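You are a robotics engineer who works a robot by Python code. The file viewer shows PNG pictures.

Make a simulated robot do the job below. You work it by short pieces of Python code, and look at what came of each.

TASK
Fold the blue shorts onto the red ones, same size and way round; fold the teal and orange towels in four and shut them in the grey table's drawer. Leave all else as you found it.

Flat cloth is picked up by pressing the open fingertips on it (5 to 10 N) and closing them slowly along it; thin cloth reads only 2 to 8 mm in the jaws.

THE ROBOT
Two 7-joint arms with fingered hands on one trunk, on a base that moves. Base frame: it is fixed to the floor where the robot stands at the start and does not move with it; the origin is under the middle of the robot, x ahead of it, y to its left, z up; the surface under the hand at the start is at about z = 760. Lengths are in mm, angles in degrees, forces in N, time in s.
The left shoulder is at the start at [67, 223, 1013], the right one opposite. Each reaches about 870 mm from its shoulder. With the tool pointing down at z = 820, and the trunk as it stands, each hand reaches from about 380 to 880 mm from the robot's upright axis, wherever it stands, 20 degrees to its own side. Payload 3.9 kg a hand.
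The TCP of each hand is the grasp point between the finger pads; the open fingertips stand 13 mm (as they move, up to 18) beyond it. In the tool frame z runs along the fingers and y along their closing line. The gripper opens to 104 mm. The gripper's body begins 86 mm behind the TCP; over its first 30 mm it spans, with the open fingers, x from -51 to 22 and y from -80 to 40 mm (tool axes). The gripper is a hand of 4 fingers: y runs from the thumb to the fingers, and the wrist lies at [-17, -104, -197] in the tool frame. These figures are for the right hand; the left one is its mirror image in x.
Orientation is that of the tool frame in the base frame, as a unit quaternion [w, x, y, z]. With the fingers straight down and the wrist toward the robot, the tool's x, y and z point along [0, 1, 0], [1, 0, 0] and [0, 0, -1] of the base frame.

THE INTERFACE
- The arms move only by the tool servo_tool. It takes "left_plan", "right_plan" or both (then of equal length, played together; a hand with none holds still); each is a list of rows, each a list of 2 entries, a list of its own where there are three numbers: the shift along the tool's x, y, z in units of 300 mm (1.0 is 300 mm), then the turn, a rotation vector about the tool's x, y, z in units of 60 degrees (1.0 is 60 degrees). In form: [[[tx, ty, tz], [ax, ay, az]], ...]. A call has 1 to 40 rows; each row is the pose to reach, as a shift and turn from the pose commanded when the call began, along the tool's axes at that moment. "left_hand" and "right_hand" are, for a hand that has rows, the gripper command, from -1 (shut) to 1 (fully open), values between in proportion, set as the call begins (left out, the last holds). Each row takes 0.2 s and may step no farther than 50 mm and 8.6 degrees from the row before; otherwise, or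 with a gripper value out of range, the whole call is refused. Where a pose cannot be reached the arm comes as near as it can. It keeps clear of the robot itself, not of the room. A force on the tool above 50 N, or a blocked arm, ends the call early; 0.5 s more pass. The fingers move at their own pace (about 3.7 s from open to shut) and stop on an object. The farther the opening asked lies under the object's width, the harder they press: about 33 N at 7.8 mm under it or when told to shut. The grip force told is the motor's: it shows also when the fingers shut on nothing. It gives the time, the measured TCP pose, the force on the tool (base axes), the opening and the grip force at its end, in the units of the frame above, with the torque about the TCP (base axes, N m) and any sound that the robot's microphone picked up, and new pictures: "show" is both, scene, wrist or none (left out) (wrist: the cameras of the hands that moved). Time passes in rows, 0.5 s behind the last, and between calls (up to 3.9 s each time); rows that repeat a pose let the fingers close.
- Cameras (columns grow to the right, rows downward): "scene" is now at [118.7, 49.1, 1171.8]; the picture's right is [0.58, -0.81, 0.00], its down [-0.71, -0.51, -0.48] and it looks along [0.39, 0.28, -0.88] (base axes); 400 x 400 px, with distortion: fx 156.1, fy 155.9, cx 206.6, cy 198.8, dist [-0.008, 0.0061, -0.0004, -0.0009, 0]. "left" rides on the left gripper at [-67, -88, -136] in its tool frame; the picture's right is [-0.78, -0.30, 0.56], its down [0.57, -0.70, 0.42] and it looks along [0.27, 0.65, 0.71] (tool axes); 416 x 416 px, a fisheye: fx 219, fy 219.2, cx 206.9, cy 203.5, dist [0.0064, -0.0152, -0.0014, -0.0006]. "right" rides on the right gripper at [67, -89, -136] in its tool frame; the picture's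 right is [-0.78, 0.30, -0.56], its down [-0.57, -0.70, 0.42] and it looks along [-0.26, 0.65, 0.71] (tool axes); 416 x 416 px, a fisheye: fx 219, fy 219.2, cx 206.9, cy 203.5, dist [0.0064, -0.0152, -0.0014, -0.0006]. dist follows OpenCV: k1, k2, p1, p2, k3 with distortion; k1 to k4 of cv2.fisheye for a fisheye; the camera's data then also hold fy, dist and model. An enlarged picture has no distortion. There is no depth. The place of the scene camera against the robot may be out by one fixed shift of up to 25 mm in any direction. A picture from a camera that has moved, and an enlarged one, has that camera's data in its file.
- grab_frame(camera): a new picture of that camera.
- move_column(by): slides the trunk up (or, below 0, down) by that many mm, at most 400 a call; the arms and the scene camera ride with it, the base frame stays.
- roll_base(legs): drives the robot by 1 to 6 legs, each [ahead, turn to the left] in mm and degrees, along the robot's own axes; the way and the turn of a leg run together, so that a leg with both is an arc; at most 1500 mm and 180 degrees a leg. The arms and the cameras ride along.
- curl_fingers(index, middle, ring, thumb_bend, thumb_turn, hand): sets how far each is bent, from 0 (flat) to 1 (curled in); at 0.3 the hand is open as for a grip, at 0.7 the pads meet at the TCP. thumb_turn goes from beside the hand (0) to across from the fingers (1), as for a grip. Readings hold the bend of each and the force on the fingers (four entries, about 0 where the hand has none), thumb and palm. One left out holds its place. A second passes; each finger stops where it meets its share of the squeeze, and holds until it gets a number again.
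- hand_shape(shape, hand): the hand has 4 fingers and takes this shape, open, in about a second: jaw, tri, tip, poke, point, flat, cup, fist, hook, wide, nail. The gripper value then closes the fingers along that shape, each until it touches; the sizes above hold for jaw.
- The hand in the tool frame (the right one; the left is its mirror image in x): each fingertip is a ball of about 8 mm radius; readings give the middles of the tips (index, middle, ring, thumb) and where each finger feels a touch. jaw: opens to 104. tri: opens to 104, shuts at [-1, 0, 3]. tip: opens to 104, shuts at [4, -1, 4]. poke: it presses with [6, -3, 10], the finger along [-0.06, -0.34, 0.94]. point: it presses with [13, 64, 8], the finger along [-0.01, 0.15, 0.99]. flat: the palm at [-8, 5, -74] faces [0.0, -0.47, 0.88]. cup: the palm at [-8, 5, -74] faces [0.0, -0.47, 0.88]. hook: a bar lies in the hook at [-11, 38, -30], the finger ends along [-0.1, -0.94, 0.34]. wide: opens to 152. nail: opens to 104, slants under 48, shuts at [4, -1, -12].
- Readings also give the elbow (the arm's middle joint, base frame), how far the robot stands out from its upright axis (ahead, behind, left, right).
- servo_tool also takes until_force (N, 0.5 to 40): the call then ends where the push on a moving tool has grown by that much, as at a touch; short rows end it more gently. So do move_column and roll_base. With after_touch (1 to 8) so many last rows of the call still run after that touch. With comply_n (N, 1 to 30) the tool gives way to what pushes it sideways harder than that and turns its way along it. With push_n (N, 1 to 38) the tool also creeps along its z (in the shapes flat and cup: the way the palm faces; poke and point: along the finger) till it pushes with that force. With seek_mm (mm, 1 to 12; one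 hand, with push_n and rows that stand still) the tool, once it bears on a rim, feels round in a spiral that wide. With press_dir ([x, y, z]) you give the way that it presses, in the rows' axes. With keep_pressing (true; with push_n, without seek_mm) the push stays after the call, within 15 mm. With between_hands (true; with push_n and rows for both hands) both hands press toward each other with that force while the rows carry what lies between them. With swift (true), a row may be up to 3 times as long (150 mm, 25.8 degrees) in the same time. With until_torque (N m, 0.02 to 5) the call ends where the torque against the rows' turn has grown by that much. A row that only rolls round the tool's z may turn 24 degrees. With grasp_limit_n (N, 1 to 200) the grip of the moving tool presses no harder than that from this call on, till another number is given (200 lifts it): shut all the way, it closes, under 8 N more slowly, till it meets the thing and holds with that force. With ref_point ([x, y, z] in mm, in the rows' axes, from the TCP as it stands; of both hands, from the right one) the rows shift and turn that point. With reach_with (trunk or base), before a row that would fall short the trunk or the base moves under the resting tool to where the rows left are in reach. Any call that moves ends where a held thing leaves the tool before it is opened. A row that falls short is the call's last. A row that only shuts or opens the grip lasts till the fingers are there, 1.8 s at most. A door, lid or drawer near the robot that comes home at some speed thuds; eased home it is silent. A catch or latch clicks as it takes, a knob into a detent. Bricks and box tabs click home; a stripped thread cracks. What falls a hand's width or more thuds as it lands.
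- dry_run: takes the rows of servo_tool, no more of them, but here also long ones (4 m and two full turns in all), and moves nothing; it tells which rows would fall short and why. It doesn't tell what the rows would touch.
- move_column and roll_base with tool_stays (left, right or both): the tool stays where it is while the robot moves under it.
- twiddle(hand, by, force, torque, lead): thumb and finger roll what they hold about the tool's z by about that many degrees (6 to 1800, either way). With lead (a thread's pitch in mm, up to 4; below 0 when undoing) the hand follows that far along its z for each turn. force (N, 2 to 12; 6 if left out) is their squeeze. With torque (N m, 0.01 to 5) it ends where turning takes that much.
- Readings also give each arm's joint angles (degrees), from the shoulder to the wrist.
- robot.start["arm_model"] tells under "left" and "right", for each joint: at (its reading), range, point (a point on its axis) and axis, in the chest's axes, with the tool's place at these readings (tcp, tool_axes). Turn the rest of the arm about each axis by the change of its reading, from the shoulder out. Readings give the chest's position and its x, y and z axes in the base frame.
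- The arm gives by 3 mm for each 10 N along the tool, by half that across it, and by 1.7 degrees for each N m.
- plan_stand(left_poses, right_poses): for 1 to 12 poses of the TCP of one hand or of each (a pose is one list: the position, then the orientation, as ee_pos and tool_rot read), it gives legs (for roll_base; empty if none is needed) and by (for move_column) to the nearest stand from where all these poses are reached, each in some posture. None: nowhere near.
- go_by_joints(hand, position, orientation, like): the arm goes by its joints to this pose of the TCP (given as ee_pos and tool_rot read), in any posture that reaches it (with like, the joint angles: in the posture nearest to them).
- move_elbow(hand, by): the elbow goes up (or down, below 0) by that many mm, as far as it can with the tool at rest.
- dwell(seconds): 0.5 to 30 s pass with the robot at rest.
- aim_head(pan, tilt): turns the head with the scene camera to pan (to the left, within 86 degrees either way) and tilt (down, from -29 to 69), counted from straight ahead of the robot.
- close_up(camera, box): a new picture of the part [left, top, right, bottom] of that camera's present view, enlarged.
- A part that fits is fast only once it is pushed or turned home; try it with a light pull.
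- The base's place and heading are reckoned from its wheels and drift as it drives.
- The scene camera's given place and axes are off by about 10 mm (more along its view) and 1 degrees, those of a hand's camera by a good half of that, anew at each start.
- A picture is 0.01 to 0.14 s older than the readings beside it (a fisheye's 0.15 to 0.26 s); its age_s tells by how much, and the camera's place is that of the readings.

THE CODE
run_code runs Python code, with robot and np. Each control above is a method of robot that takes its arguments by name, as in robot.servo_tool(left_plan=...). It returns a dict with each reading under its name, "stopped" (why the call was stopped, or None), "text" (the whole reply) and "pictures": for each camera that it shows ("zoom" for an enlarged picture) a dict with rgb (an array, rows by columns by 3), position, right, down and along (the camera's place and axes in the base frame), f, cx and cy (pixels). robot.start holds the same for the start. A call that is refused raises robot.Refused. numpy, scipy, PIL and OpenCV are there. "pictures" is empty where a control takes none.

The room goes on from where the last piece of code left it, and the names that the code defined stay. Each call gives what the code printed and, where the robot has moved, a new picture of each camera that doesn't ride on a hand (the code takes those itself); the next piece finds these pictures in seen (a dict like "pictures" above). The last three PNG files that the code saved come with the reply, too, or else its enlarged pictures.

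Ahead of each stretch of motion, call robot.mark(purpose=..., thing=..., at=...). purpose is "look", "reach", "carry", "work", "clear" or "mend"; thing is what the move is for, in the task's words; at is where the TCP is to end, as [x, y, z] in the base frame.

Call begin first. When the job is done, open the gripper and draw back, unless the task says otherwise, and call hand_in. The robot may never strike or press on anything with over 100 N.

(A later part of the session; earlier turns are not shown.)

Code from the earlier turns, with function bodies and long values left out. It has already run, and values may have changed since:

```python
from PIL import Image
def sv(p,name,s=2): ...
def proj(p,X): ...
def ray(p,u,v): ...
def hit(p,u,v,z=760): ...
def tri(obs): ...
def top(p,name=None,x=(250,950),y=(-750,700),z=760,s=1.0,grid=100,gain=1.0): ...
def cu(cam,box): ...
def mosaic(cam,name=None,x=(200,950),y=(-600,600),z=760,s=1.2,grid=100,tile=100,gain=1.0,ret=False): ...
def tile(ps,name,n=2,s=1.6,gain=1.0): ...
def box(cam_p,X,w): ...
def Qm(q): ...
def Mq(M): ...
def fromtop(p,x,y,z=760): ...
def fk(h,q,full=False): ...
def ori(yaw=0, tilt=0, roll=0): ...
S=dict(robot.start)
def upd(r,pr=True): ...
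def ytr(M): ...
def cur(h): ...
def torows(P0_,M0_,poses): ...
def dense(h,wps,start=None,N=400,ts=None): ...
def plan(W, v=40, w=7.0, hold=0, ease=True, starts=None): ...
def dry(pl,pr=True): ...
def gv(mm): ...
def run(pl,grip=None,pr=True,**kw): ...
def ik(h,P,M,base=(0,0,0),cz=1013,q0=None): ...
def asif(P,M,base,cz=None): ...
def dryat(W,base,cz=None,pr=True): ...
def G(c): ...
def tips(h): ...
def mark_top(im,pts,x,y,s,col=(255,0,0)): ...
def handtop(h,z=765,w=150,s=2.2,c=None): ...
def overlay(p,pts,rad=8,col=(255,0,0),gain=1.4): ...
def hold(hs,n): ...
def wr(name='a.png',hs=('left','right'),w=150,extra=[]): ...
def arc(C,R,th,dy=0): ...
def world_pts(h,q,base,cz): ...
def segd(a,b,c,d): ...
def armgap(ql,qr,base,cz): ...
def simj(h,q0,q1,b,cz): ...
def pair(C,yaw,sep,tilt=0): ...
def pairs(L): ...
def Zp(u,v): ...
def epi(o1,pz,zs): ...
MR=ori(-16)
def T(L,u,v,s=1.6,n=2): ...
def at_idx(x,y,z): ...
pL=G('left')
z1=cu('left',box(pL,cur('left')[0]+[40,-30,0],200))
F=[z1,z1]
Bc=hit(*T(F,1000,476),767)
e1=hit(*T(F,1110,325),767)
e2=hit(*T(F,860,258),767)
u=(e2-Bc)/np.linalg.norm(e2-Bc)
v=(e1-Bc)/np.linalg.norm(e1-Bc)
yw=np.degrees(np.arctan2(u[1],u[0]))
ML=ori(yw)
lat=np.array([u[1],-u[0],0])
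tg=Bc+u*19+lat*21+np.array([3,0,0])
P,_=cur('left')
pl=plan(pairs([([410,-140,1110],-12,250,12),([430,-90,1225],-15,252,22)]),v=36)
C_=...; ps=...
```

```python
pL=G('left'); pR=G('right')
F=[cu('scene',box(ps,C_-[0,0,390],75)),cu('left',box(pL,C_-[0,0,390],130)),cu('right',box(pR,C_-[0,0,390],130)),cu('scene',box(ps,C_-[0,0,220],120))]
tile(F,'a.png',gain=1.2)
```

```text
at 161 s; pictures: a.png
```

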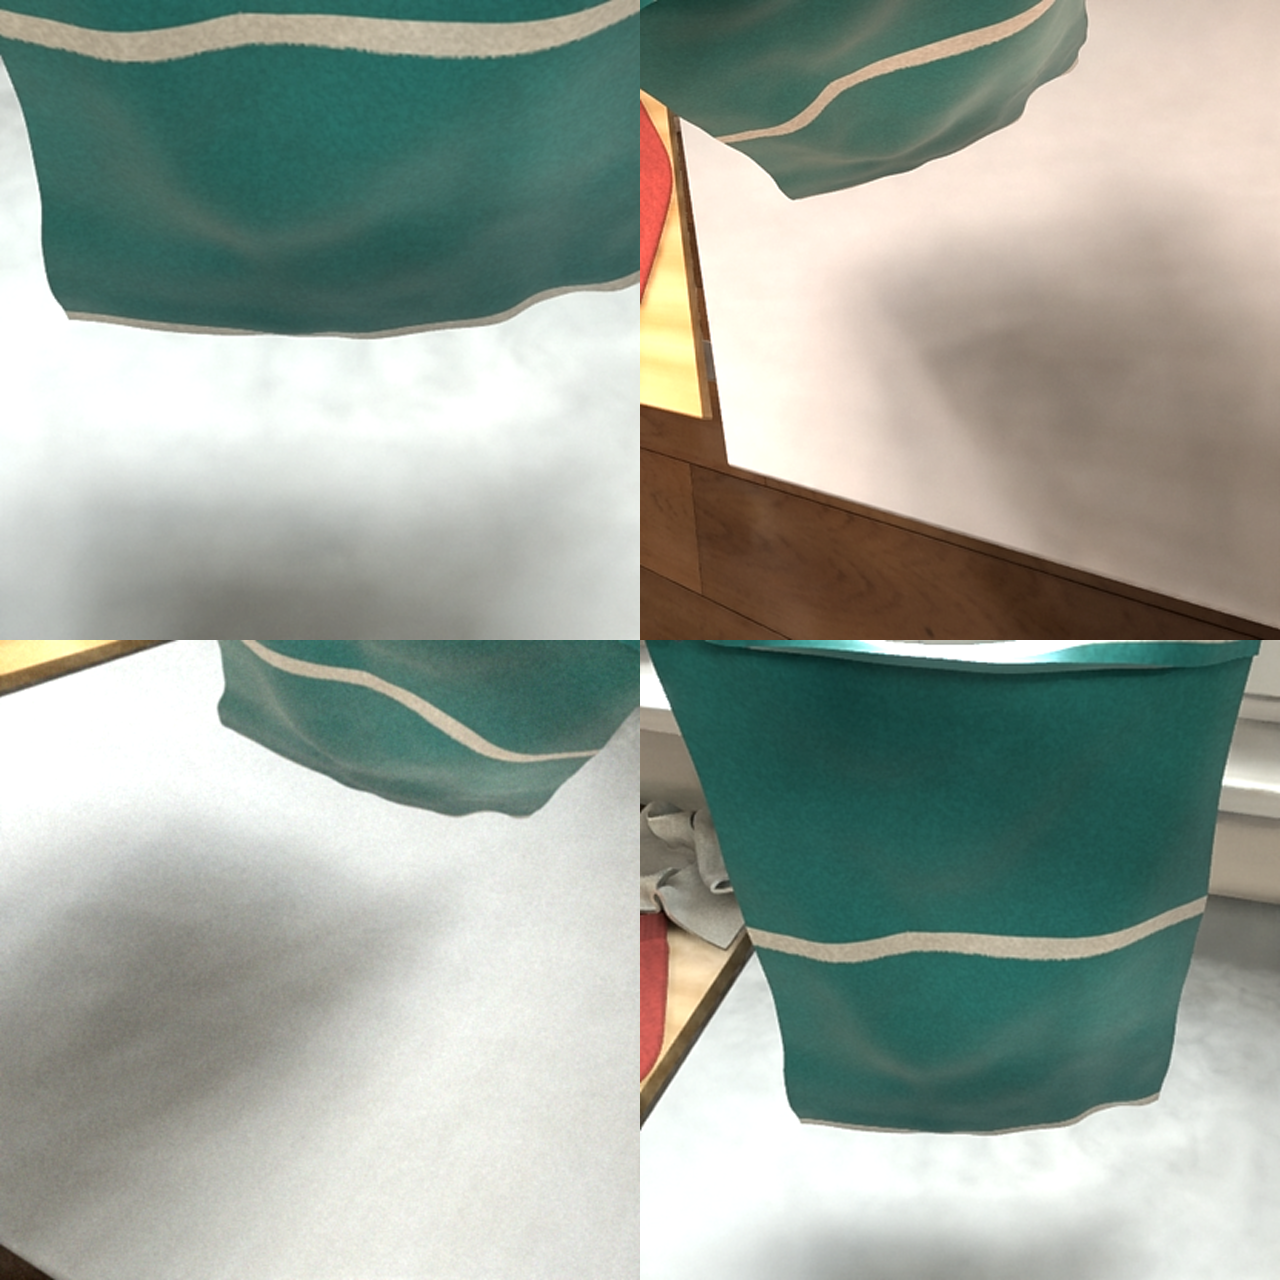

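```python
nh=np.array([np.cos(np.radians(19.6)),np.sin(np.radians(19.6)),0])
def hitpl(p,u,v,P0_,n):
    d=ray(p,u,v); o=np.asarray(p['position']); return o+d*((P0_-o)@n)/(d@n)
for nm,uv in [('stripeL',(752,937)),('stripeR',(1205,905)),('botL',(800,1121)),('botR',(1159,1098))]: print(nm,hitpl(*T(F,*uv),C_+nh*5,nh))
print('botL',tri([T(F,68,318),T(F,793,199),T(F,221,720)]),'stripeL',tri([T(F,752,937),T(F,720,141),T(F,245,645)]))
print('table corner',hit(*T(F,728,464),762),hit(*T(F,1240,620),762))
SEP=253
Wl=pairs([([230,290,1225],5,SEP,15),([200,288,1150],4,SEP,10),([200,288,1110],4,SEP,10),([400,302,1080],4,SEP,15),([540,312,985],4,SEP,20),([450,305,920],4,SEP,20),([320,296,790],4,SEP,20)])
for base in [(-180,28,20),(-215,16,20),(-215,30,15),(-250,3,20)]:
    dryat(Wl,base,1164)
```

```text
stripeL [ 385.4  353.2 1020.1]
stripeR [ 476.8   96.7 1044.2]
botL [387.8 346.5 832.6]
botR [478.3  92.4 859.1]
botL (array([407.8, 366.7, 800.8]), [6.457122837408053, 5.265281274167473, 9.191746632260312]) stripeL (array([403.9, 358.6, 987.7]), [14.741471267325549, 12.680786921019331, 23.351696099907972])
table corner [207.1 482.9 762. ] [237.2 202.8 762. ]
(-180, 28, 20) 1164 every row is in reach
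(-215, 16, 20) 1164 every row is in reach
(-215, 30, 15) 1164 every row is in reach
(-250, 3, 20) 1164 every row is in reach
at 161 s; pictures: scene
```

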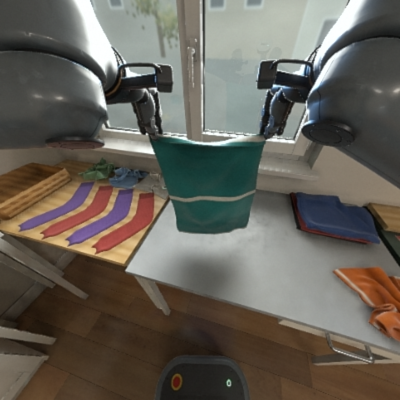

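```python
robot.mark(purpose='work',thing='fold the teal towel in half',at=[310,296,790])
upd(robot.roll_base(legs=[[-115,0]]),False)
pl=plan(pairs([([215,275,1205],8,SEP,15),([188,288,1150],4,SEP,12),([186,288,1095],4,SEP,12),([260,293,1060],4,SEP,14),([400,303,1005],4,SEP,18),([515,311,972],4,SEP,20)]),v=26)
if 'every row' in dry(pl)['text']:
    run(pl)
    ps=G('scene')
    _=mosaic('scene','b.png',x=(200,620),y=(80,520),gain=1.1,s=2,tile=70,z=765,grid=50)
    wr(w=400)
```

```text
every row is in reach
left fingertips at the last pose, as now bent (base frame): [[512.0, 430.0, 968.0], [513.0, 448.0, 967.0], [505.0, 466.0, 970.0], [498.0, 438.0, 963.0]]
right fingertips at the last pose, as now bent (base frame): [[533.0, 193.0, 969.0], [525.0, 174.0, 968.0], [528.0, 157.0, 971.0], [520.0, 184.0, 966.0]]
t 170.1 stopped None base [-196.6, 19.5, 19.6] chest z 1164.5
  left [507.2, 437.0, 970.5] ytr [ 4.  19.8 -0.1] F [-0.2, 0.2, -0.1] open 0.0 grip 19.9 ff [0.0, 0.1, 0.0, 0.0, 0.0, 0.0] q [50, 29, -28, 73, 32, -51, 19] elb [3, 425, 1030]
  right [524.8, 185.4, 970.8] ytr [ 3.9 19.7  0.1] F [-0.2, 0.5, 0.2] open 0.0 grip 20.0 ff [0.1, 0.0, 0.1, 0.0, 0.1, 0.0] q [94, 45, -105, 92, 37, -64, 108] elb [248, -157, 1228]
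  | left joints allow a turn about the tool's z of: [60.0, -50.0] | right joints allow a turn about the tool's z of: [90.0, -70.0]
at 171 s; pictures: scene, b.png, a.png
```

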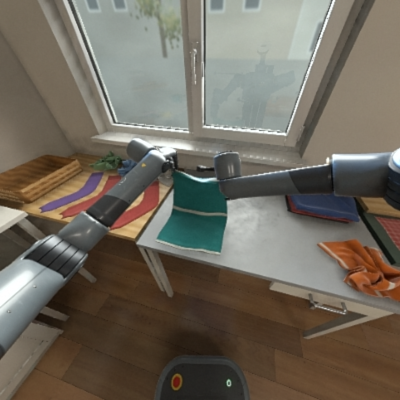

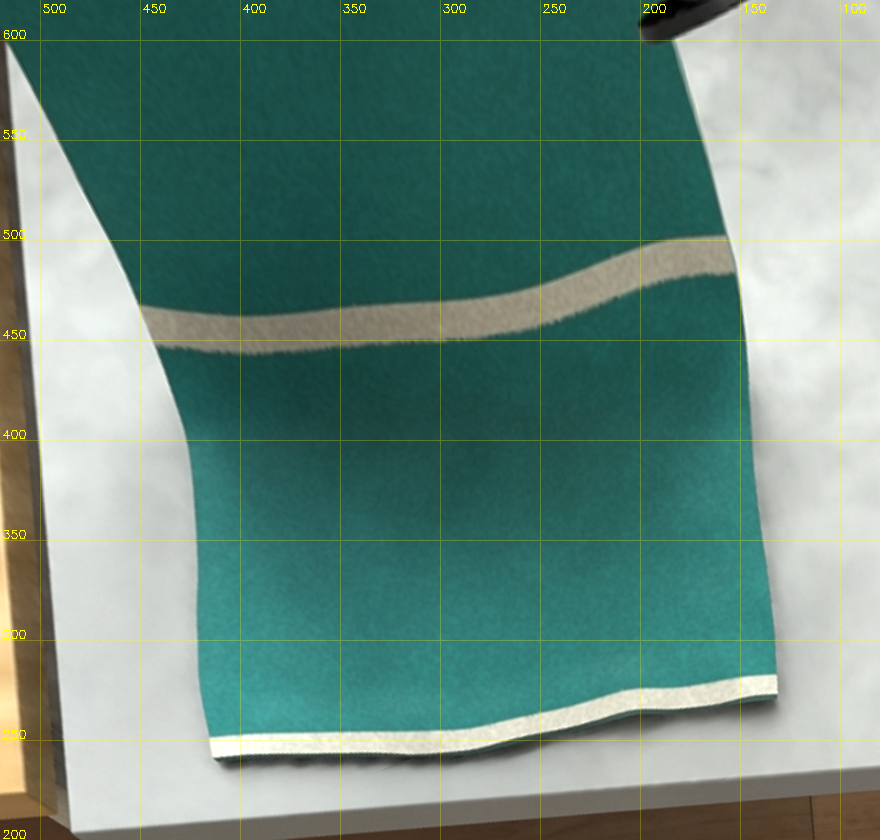

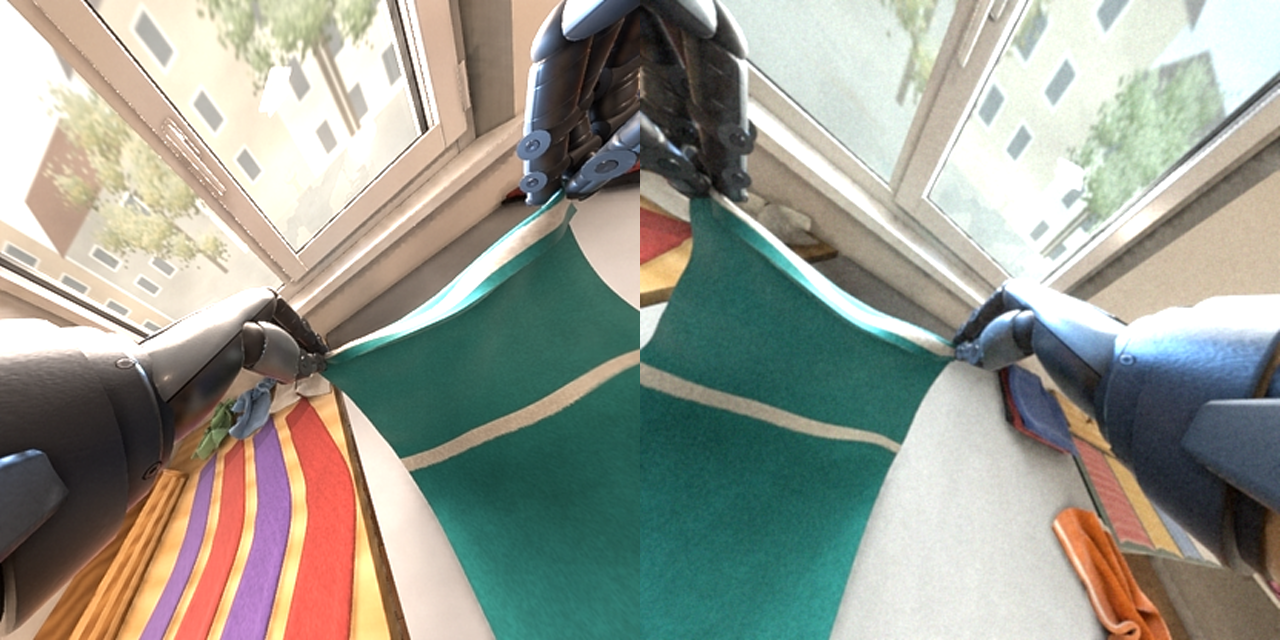

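```python
pl=plan(pairs([([490,305,942],5,SEP,18),([425,296,905],5.5,SEP,15),([365,289,858],6,SEP,12),([335,286,825],6,SEP,10)]),v=24)
if 'every row' in dry(pl)['text']:
    run(pl)
    ps=G('scene')
    a=mosaic('left',None,x=(200,520),y=(110,480),gain=1.1,s=1.8,tile=140,z=766,grid=50)[0]
    pL=G('left'); pR=G('right')
    a=mark_top(top(pL,None,(200,520),(100,480),766,1.8,50,1.1),tips('left'),(200,520),(100,480),1.8)
    b=mark_top(top(pR,None,(200,520),(100,480),766,1.8,50,1.1),tips('right'),(200,520),(100,480),1.8)
    Image.fromarray(np.hstack([a,b])).save('a.png')
    zz=overlay(cu('scene',box(ps,[350,290,790],110)),np.vstack([tips('left'),tips('right')]),gain=1.1); sv(zz,'b.png',2.4)
    _=mosaic('scene','c.png',x=(200,620),y=(80,520),gain=1.1,s=2,tile=70,z=765,grid=50)
```

```text
every row is in reach
left fingertips at the last pose, as now bent (base frame): [[327.0, 405.0, 821.0], [327.0, 423.0, 821.0], [319.0, 440.0, 825.0], [312.0, 411.0, 819.0]]
right fingertips at the last pose, as now bent (base frame): [[356.0, 167.0, 821.0], [349.0, 148.0, 822.0], [353.0, 131.0, 825.0], [343.0, 158.0, 820.0]]
t 173.5 stopped None base [-196.6, 19.5, 19.6] chest z 1163.7
  left [322.5, 411.9, 825.2] ytr [ 6.1 10.3 -0.1] F [0.1, -0.2, -0.1] open 0.0 grip 20.8 ff [0.0, 0.0, 0.0, 0.0, 0.0, 0.0] q [15, 37, -27, 107, 20, -57, 28] elb [-160, 440, 941]
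  right [348.8, 159.1, 824.7] ytr [ 6.1 10.3 -0.3] F [0.0, 0.3, 0.4] open 0.0 grip 20.4 ff [0.0, 0.0, 0.0, 0.0, 0.1, 0.0] q [83, 45, -111, 114, 26, -75, 126] elb [251, -174, 1171]
  | left joints allow a turn about the tool's z of: [200.0, -60.0] | right joints allow a turn about the tool's z of: [80.0, -300.0]
at 174 s; pictures: scene, a.png, b.png, c.png
```

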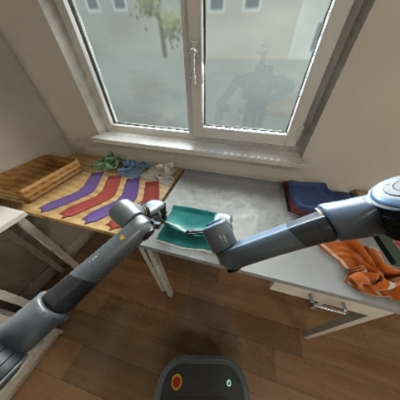

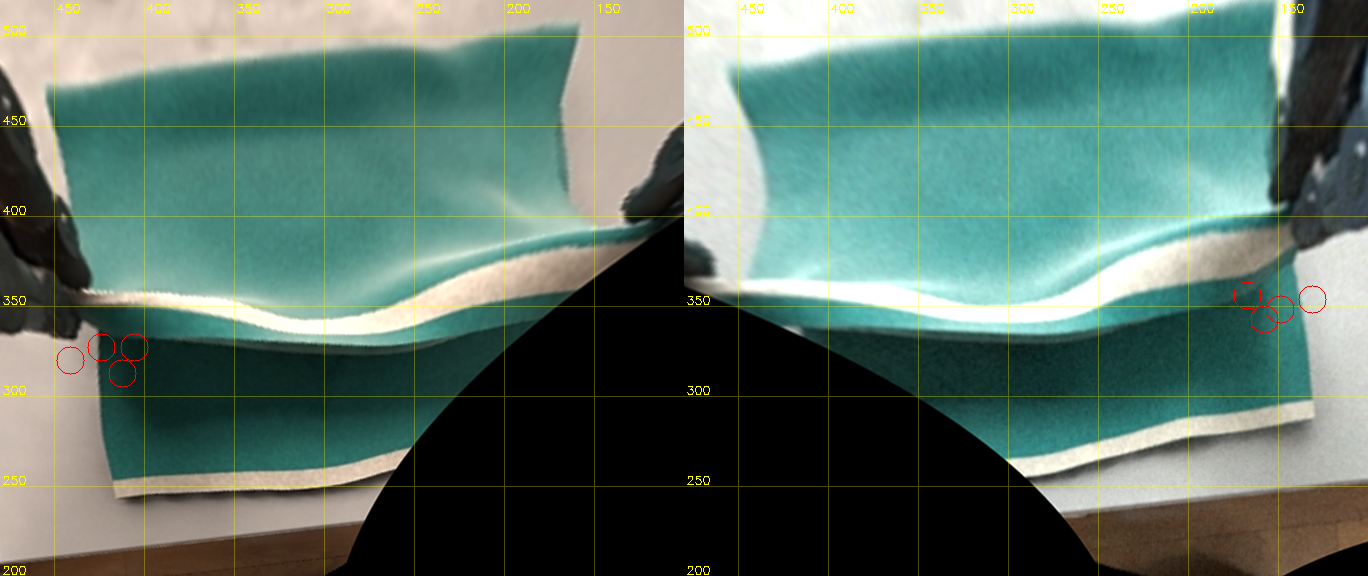

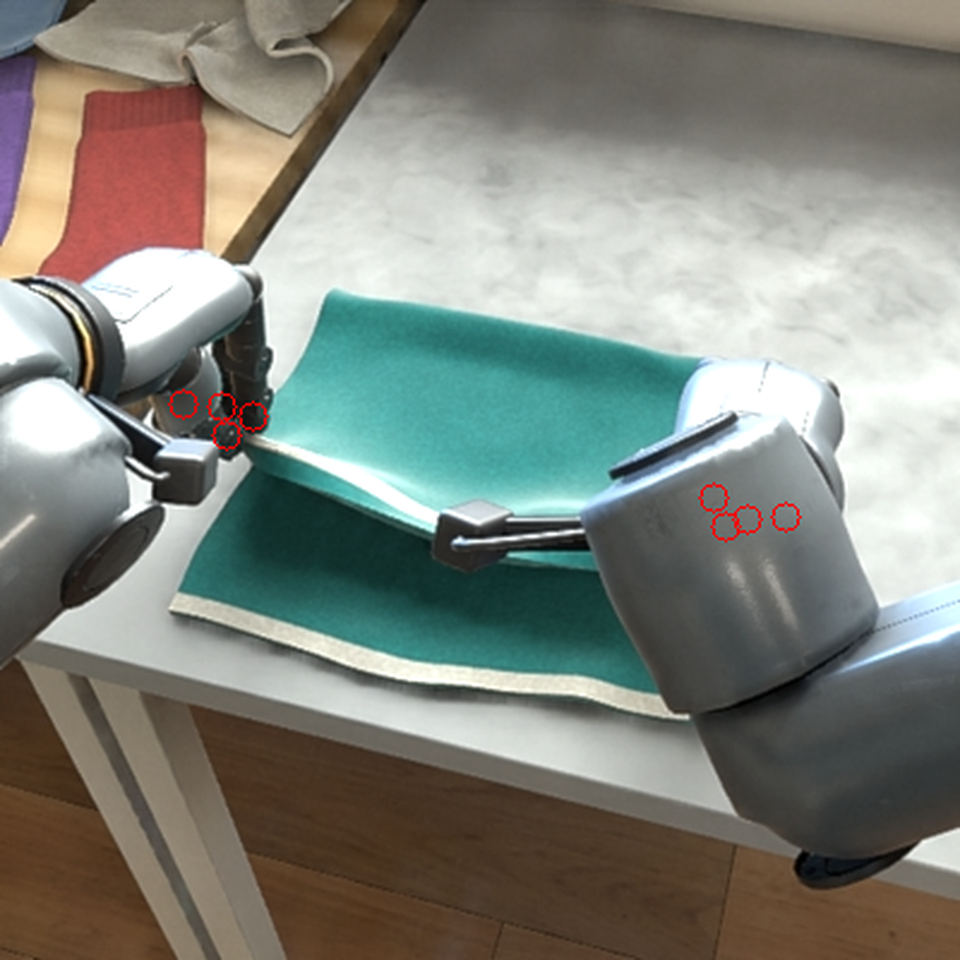

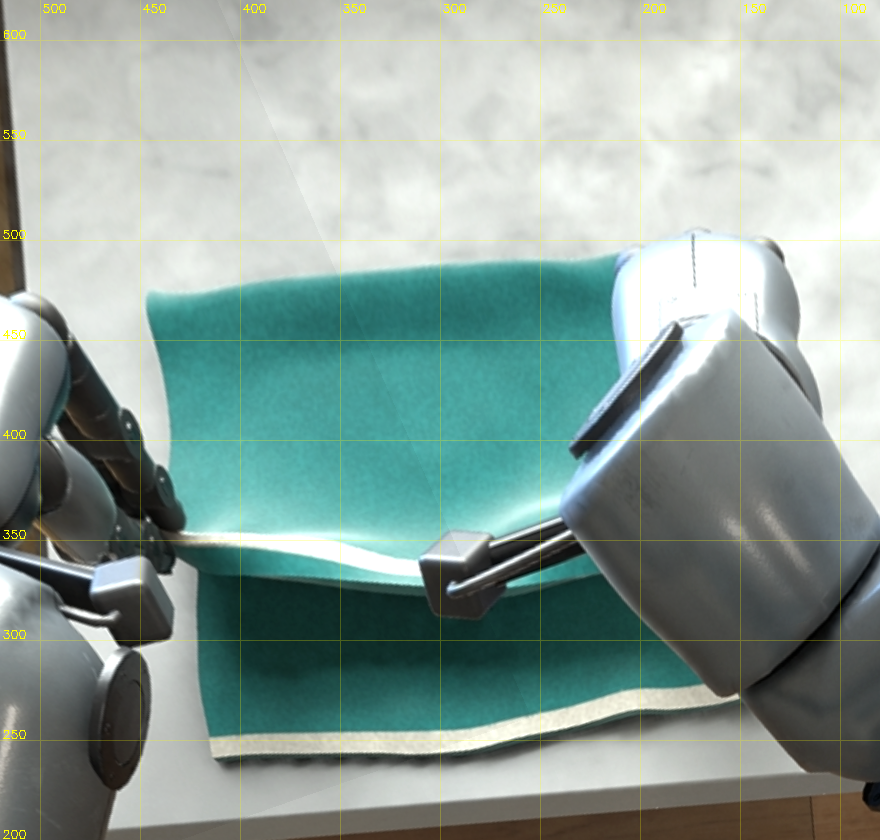

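```python
Mf=ori(8,8)
run(plan({'left':[([297,404,803],Mf),([285,401,789],Mf)],'right':[([333,151,803],Mf),([324,148,789],Mf)]},v=14),pr=False)
n8=np.array([0.99,0.14,0])
run({'left':[(np.array([285,401,789])-n8*d+[0,0,d*0.2],Mf) for d in (2,5,8,11,14,16,17)],'right':[(np.array([324,148,789])-n8*d+[0,0,d*0.2],Mf) for d in (2,5,8,11,14,16,17)]},grip={'left':gv(36),'right':gv(36)})
ps=G('scene'); wr(w=220,extra=[cu('scene',box(ps,[350,290,790],110))])
```

```text
t 177.0 stopped None base [-196.6, 19.5, 19.6] chest z 1163.0
  left [268.1, 398.8, 791.7] ytr [7.7 7.9 0.2] F [0.0, 0.1, 0.3] open 36.7 grip 0.1 ff [0.0, 0.1, 0.1, 0.0, 0.0, 0.0] q [6, 38, -28, 114, 15, -58, 31] elb [-208, 430, 930]
  right [307.0, 145.5, 792.0] ytr [ 8.4  7.9 -0. ] F [0.1, 0.4, 0.4] open 36.5 grip 0.0 ff [0.1, 0.1, 0.0, 0.0, 0.0, 0.1] q [79, 45, -114, 118, 21, -76, 129] elb [249, -181, 1153]
  | left joints allow a turn about the tool's z of: [220.0, -60.0] | right joints allow a turn about the tool's z of: [70.0, -330.0]
at 177 s; pictures: scene, a.png
```

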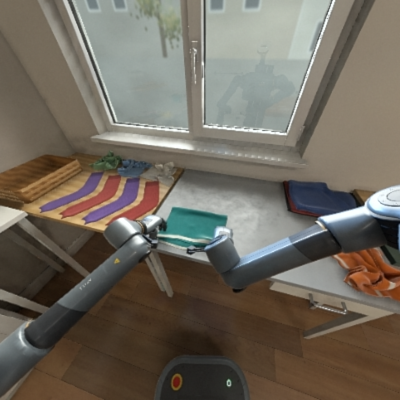

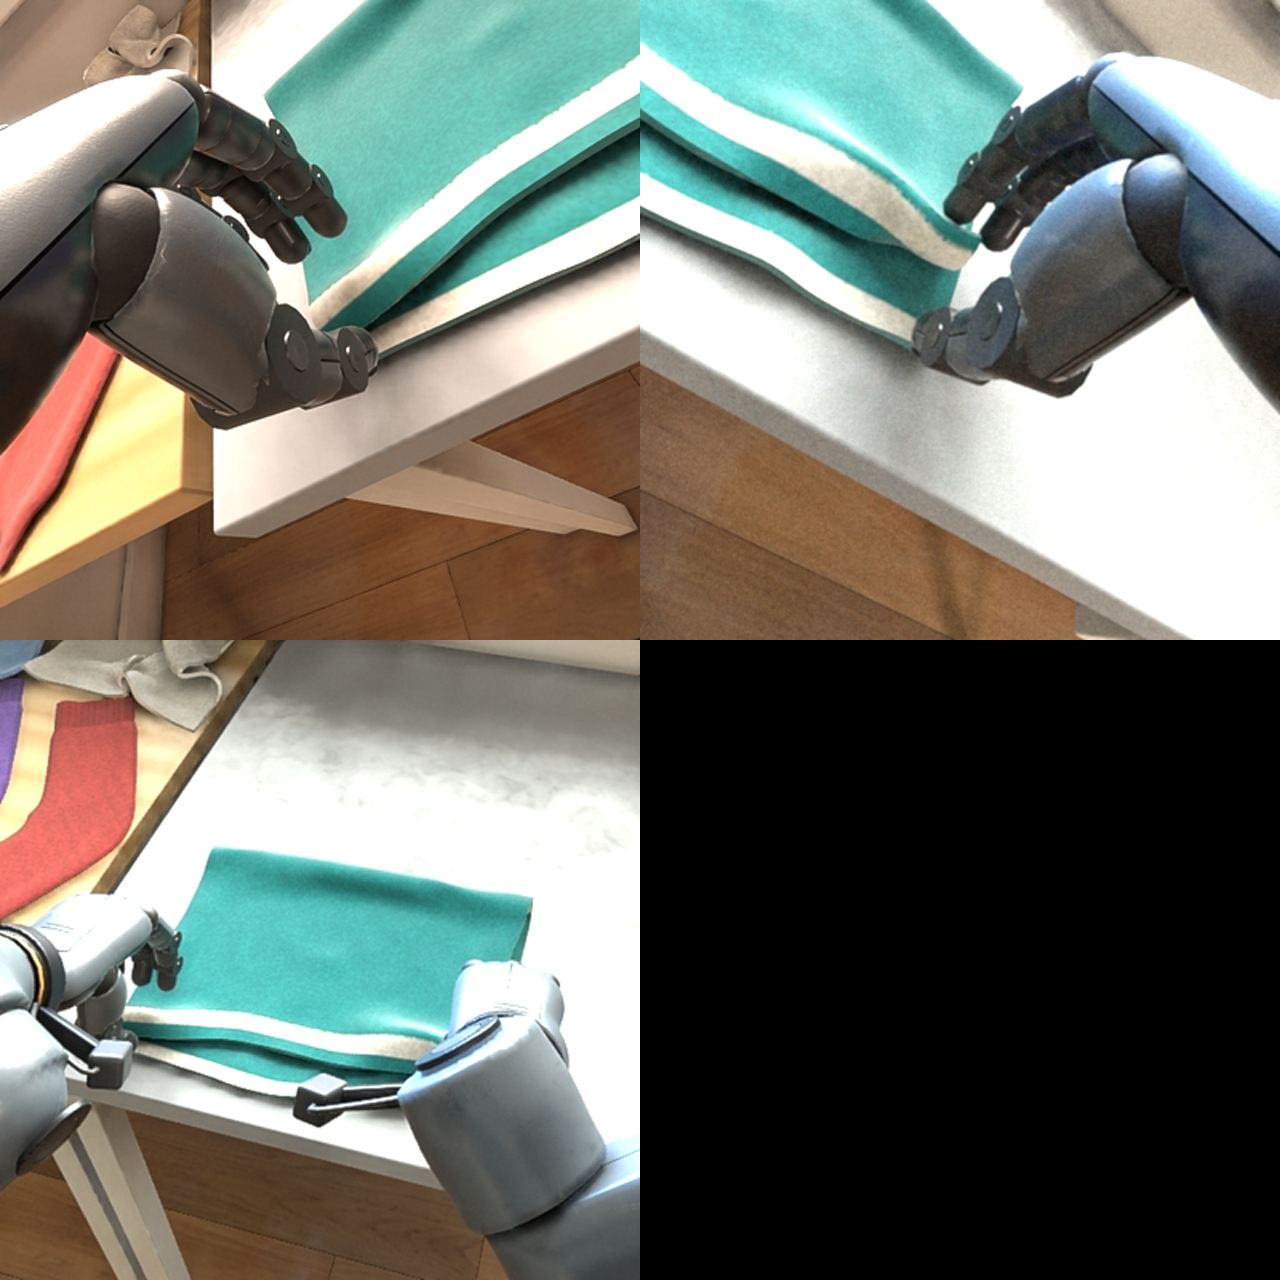

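```python
pR=G('right'); pL=G('left')
F=[cu('right',box(pR,[325,165,775],110)),cu('left',box(pL,[320,170,775],90))]
tile(F,'a.png',gain=1.0,s=2)
a=mark_top(top(pL,None,(220,420),(250,450),770,3.3,50,1.0),tips('left'),(220,420),(250,450),3.3)
b=mark_top(top(pR,None,(220,420),(100,300),770,3.3,50,1.0),tips('right'),(220,420),(100,300),3.3)
Image.fromarray(np.hstack([a,b])).save('b.png')
```

```text
at 177 s; pictures: a.png, b.png
```

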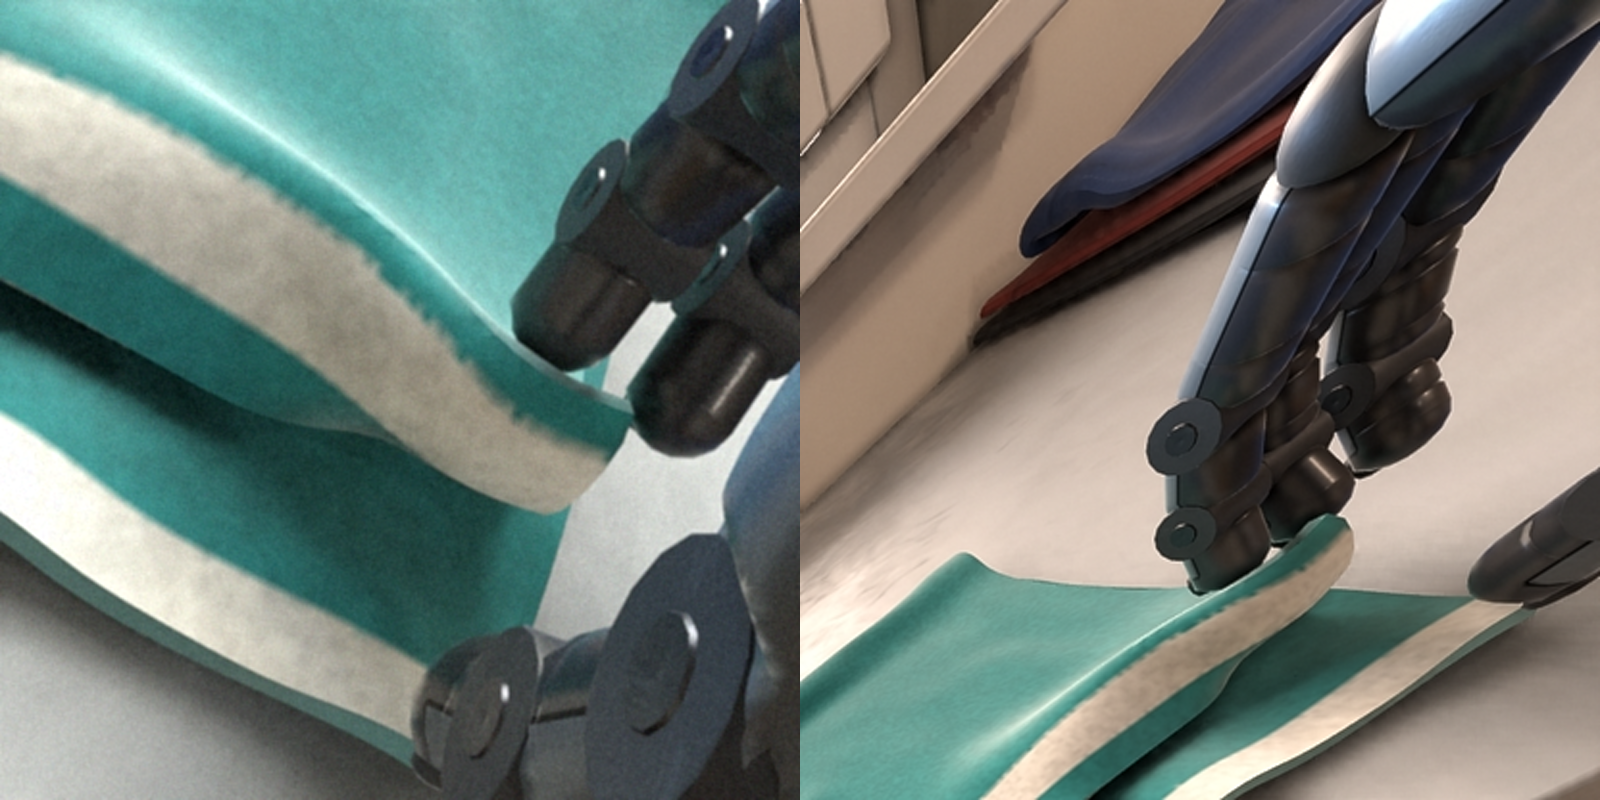

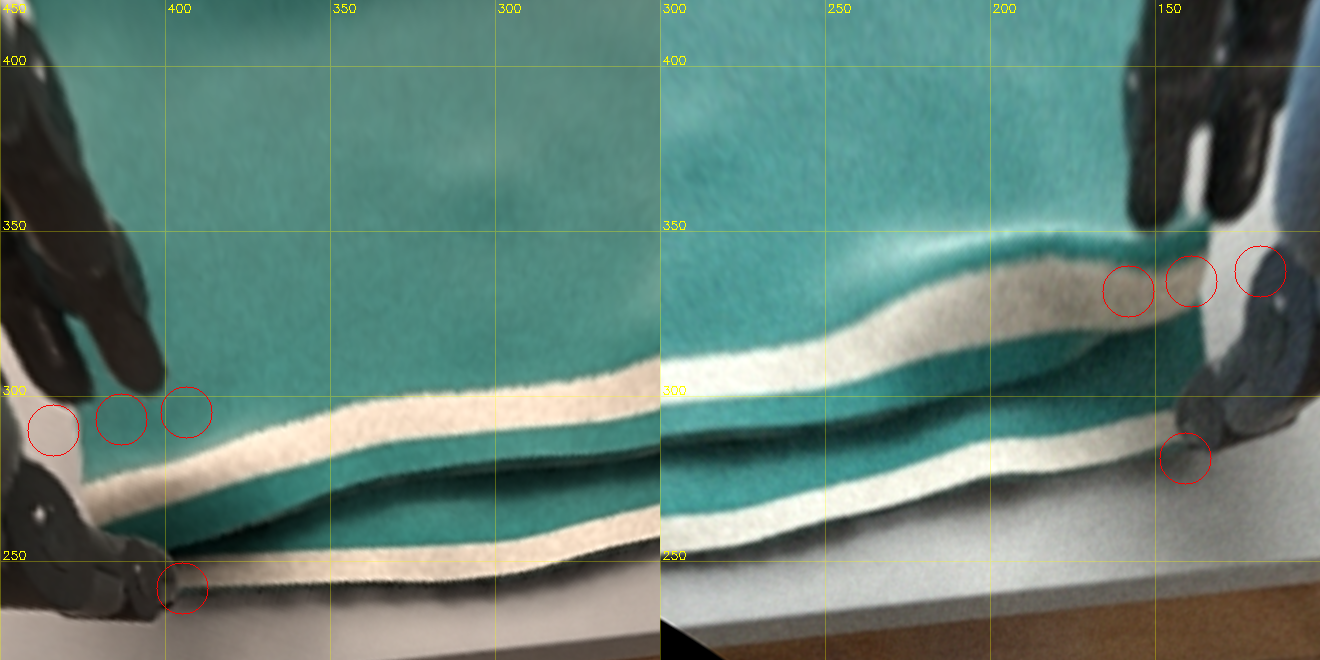

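```python
robot.mark(purpose='clear',thing='teal towel',at=[320,146,840])
PL,_=cur('left');PR,_=cur('right')
run(plan({'left':[(PL+[3,0,15],Mf),(PL+[4,0,45],Mf)],'right':[(PR+[10,1,15],Mf),(PR+[14,2,45],Mf)]},v=14))
def towel_views():
    pR=G('right'); pL=G('left')
    a=mark_top(top(pL,None,(220,420),(250,450),770,3.3,50,1.0),tips('left'),(220,420),(250,450),3.3)
    b=mark_top(top(pR,None,(220,420),(100,300),770,3.3,50,1.0),tips('right'),(220,420),(100,300),3.3)
    Image.fromarray(np.hstack([a,b])).save('b.png')
    tile([cu('right',box(pR,[325,165,775],110)),cu('left',box(pL,[320,170,775],90))],'a.png',gain=1.0,s=1.6)
towel_views()
```

```text
t 178.5 stopped None base [-196.6, 19.5, 19.6] chest z 1166.5
  left [272.3, 399.1, 837.4] ytr [ 7.8  8.  -0.3] F [-0.3, 0.2, 0.2] open 36.5 grip 0.1 ff [0.0, 0.0, 0.1, 0.0, 0.0, 0.0] q [8, 39, -25, 118, 19, -63, 31] elb [-198, 441, 941]
  right [320.8, 147.9, 837.5] ytr [7.8 7.9 0. ] F [-0.1, 0.7, 0.3] open 36.5 grip 0.0 ff [0.0, 0.1, 0.0, 0.0, 0.0, 0.0] q [83, 48, -110, 121, 26, -76, 125] elb [249, -191, 1182]
  | left joints allow a turn about the tool's z of: [220.0, -60.0] | right joints allow a turn about the tool's z of: [70.0, -300.0]
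at 178 s; pictures: scene, b.png, a.png
```

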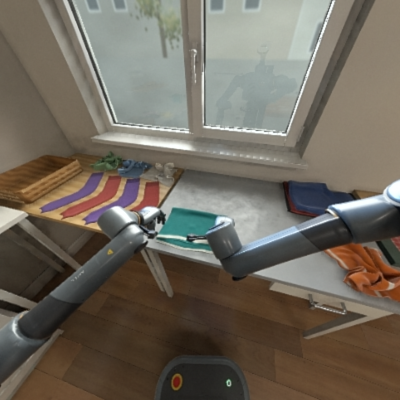

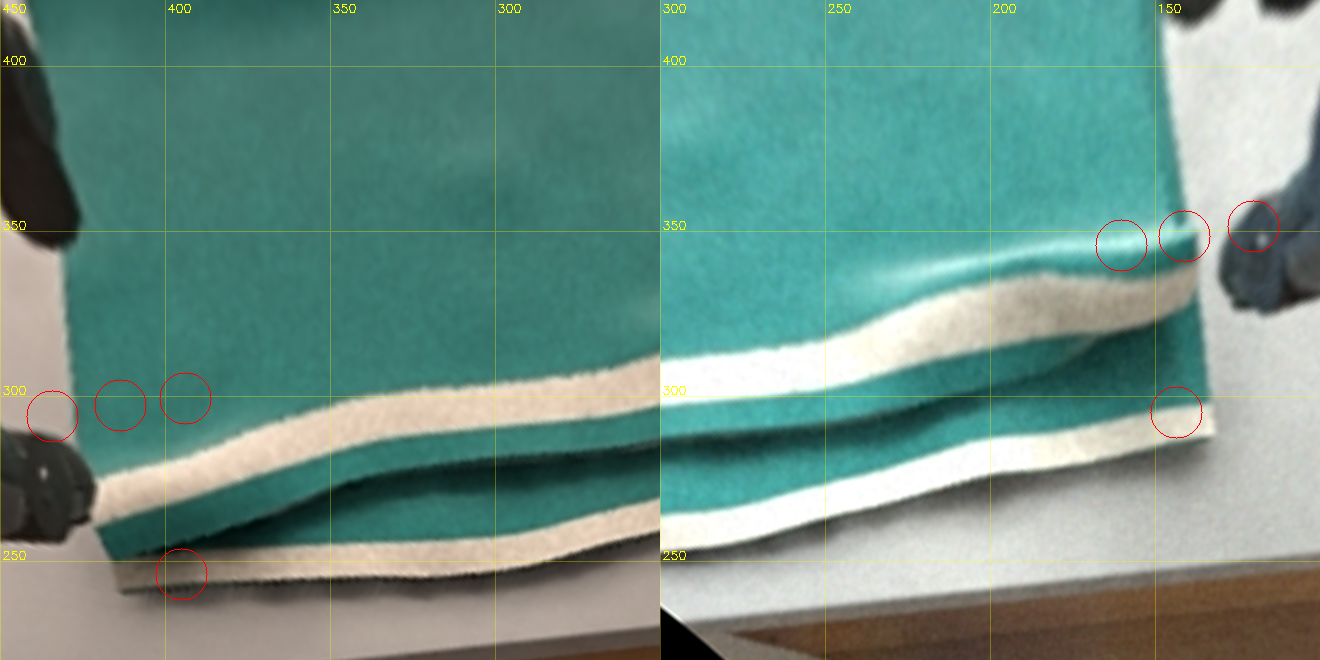

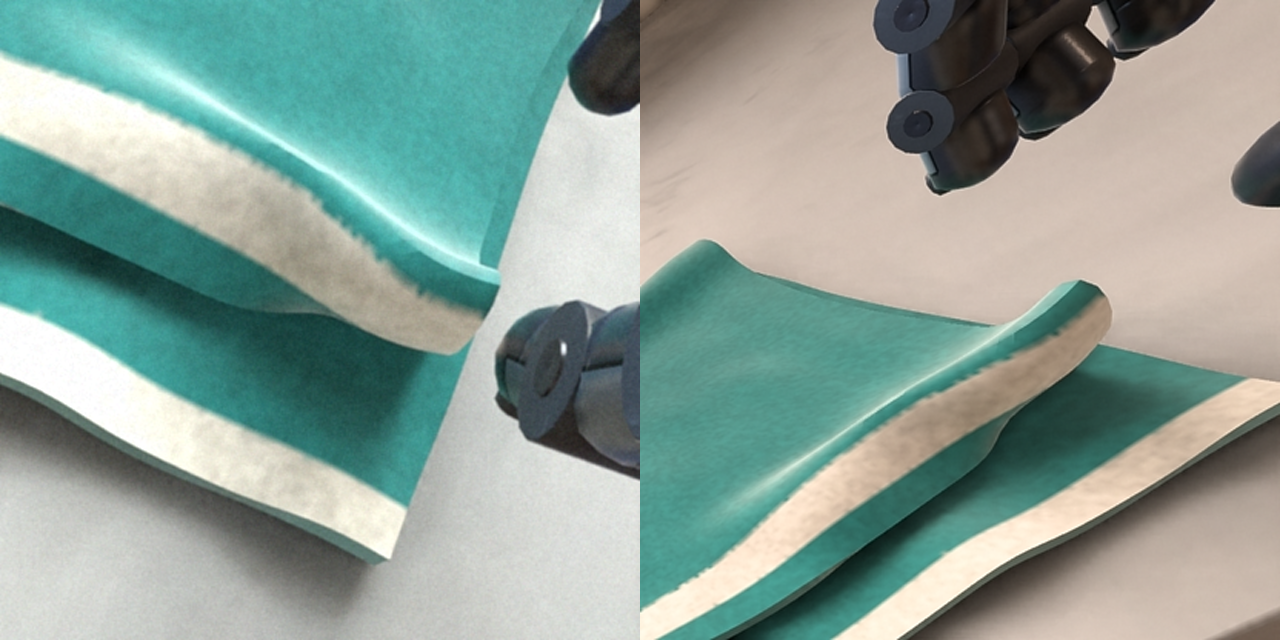

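```python
robot.mark(purpose='mend',thing='rolled corner of the teal towel',at=[305,200,795])
Mt=ori(10,25)
pl=plan({'right':[([300,198,812],Mt),([300,200,792],Mt),([303,201,787.5],Mt),([330,205,787.5],Mt)],
         'left':[([290,430,870],Mf),([300,440,885],Mf),([302,442,887],Mf),([310,450,900],Mf)]},v=12,w=4)
if 'every row' in dry(pl)['text']:
    run(pl,grip={'right':gv(28)})
    towel_views()
```

```text
every row is in reach
left fingertips at the last pose, as now bent (base frame): [[337.0, 444.0, 899.0], [334.0, 464.0, 899.0], [331.0, 485.0, 903.0], [283.0, 446.0, 893.0]]
right fingertips at the last pose, as now bent (base frame): [[353.0, 218.0, 795.0], [357.0, 198.0, 795.0], [359.0, 178.0, 798.0], [307.0, 201.0, 773.0]]
t 181.3 stopped None base [-196.6, 19.5, 19.6] chest z 1164.0
  left [309.7, 450.0, 900.1] ytr [ 8.2  8.  -0. ] F [-0.4, -0.1, 0.4] open 36.5 grip 0.0 ff [0.0, 0.0, 0.0, 0.0, 0.0, 0.0] q [19, 43, -20, 112, 30, -68, 26] elb [-153, 467, 968]
  right [329.9, 205.3, 788.0] ytr [10.  25.2  0.2] F [-0.8, 0.4, 0.6] open 27.4 grip 0.0 ff [0.0, 0.1, 0.0, 0.2, 0.0, 0.0] q [78, 30, -118, 104, 10, -85, 136] elb [243, -114, 1122]
  | left joints allow a turn about the tool's z of: [200.0, -120.0] | right joints allow a turn about the tool's z of: [70.0, -300.0]
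at 181 s; pictures: scene, b.png, a.png
```

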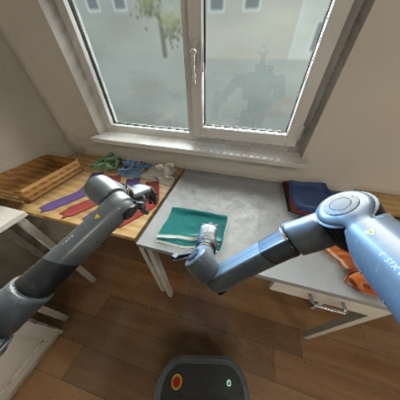

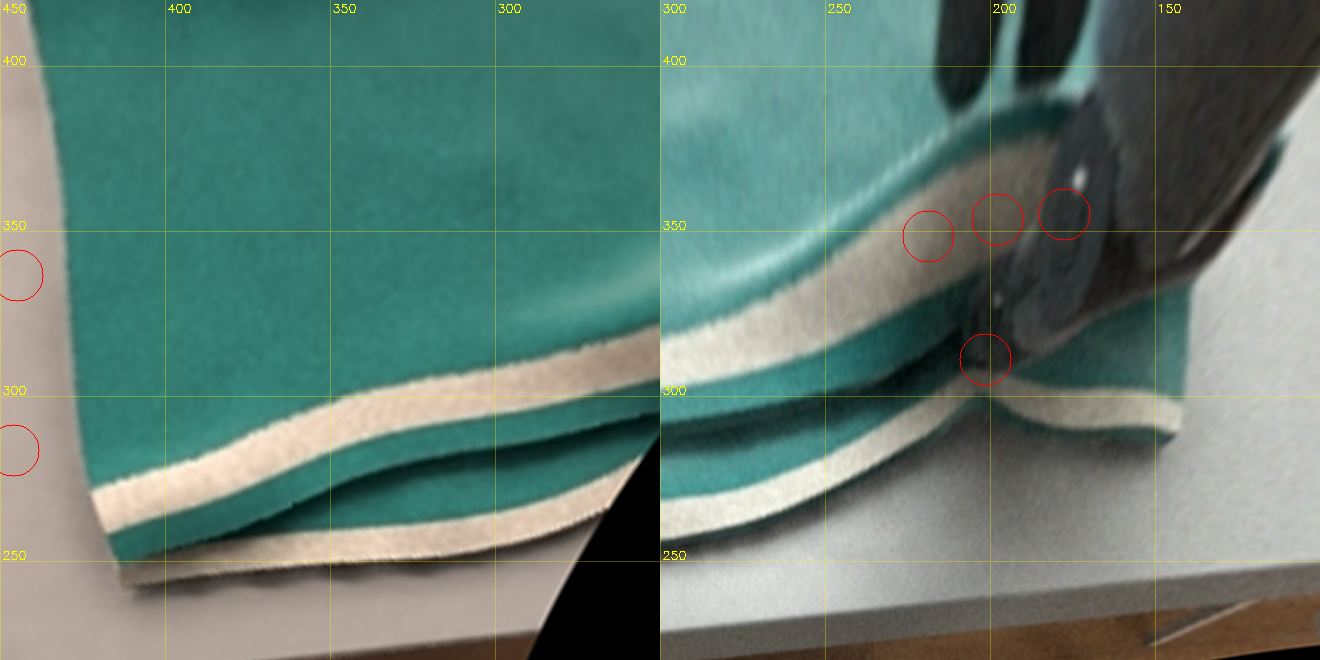

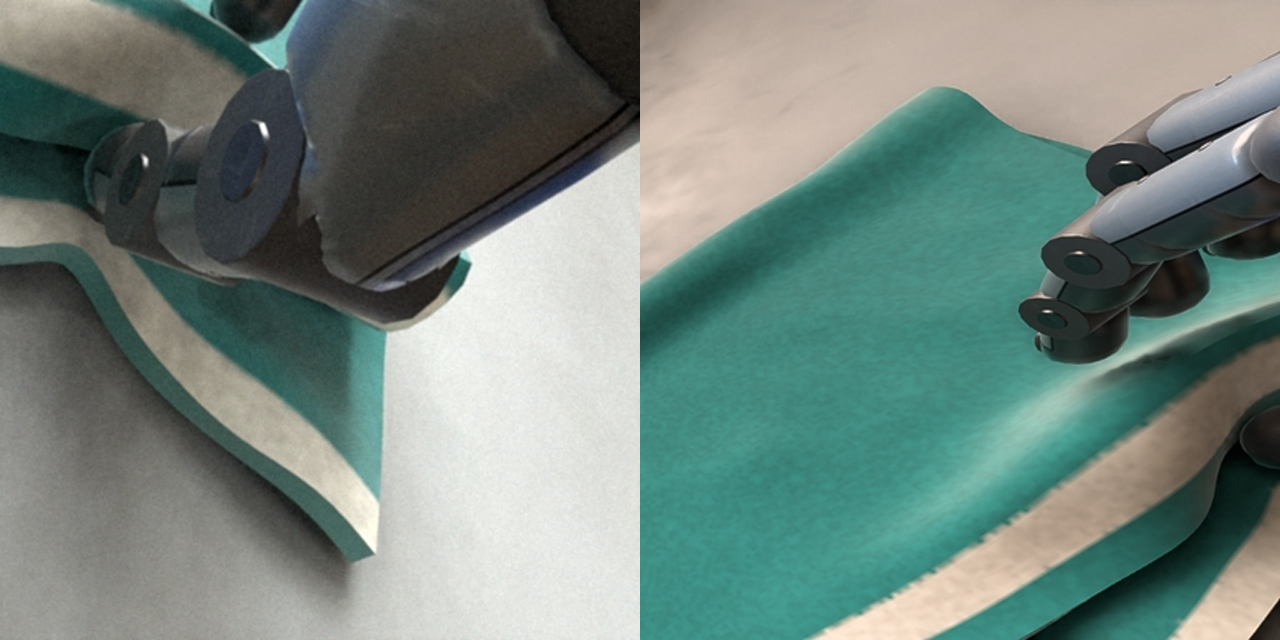

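```python
pl=plan({'right':[([303,201,787],Mt),([298,200,795],Mt),([300,170,830],Mt),([330,60,860],ori(10,10))]},v=16,w=4)
if 'every row' in dry(pl)['text']:
    run(pl)
    ps=G('scene'); pR=G('right')
    tile([cu('scene',box(ps,[325,165,775],34)),cu('right',box(pR,[325,165,775],110)),cu('scene',box(ps,[360,290,775],100))],'a.png',gain=1.0)
```

```text
every row is in reach
right fingertips at the last pose, as now bent (base frame): [[350.0, 72.0, 860.0], [354.0, 53.0, 860.0], [357.0, 33.0, 863.0], [308.0, 56.0, 853.0]]
t 184.6 stopped None base [-196.6, 19.5, 19.6] chest z 1164.6
  left [309.9, 449.8, 899.9] ytr [ 8.2  8.  -0. ] F [0.0, 0.2, 0.4] open 36.5 grip 0.1 ff [0.1, 0.1, 0.1, 0.1, 0.0, 0.1] q [19, 43, -20, 112, 30, -68, 26] elb [-153, 467, 968]
  right [330.2, 59.2, 860.1] ytr [ 9.9 10.2 -0.3] F [-0.4, 0.4, 0.4] open 27.4 grip 0.0 ff [0.0, 0.0, 0.0, 0.1, 0.0, 0.1] q [87, 67, -119, 133, 15, -70, 124] elb [222, -276, 1218]
  | right joints allow a turn about the tool's z of: [70.0, -360.0]
at 185 s; pictures: scene, a.png
```

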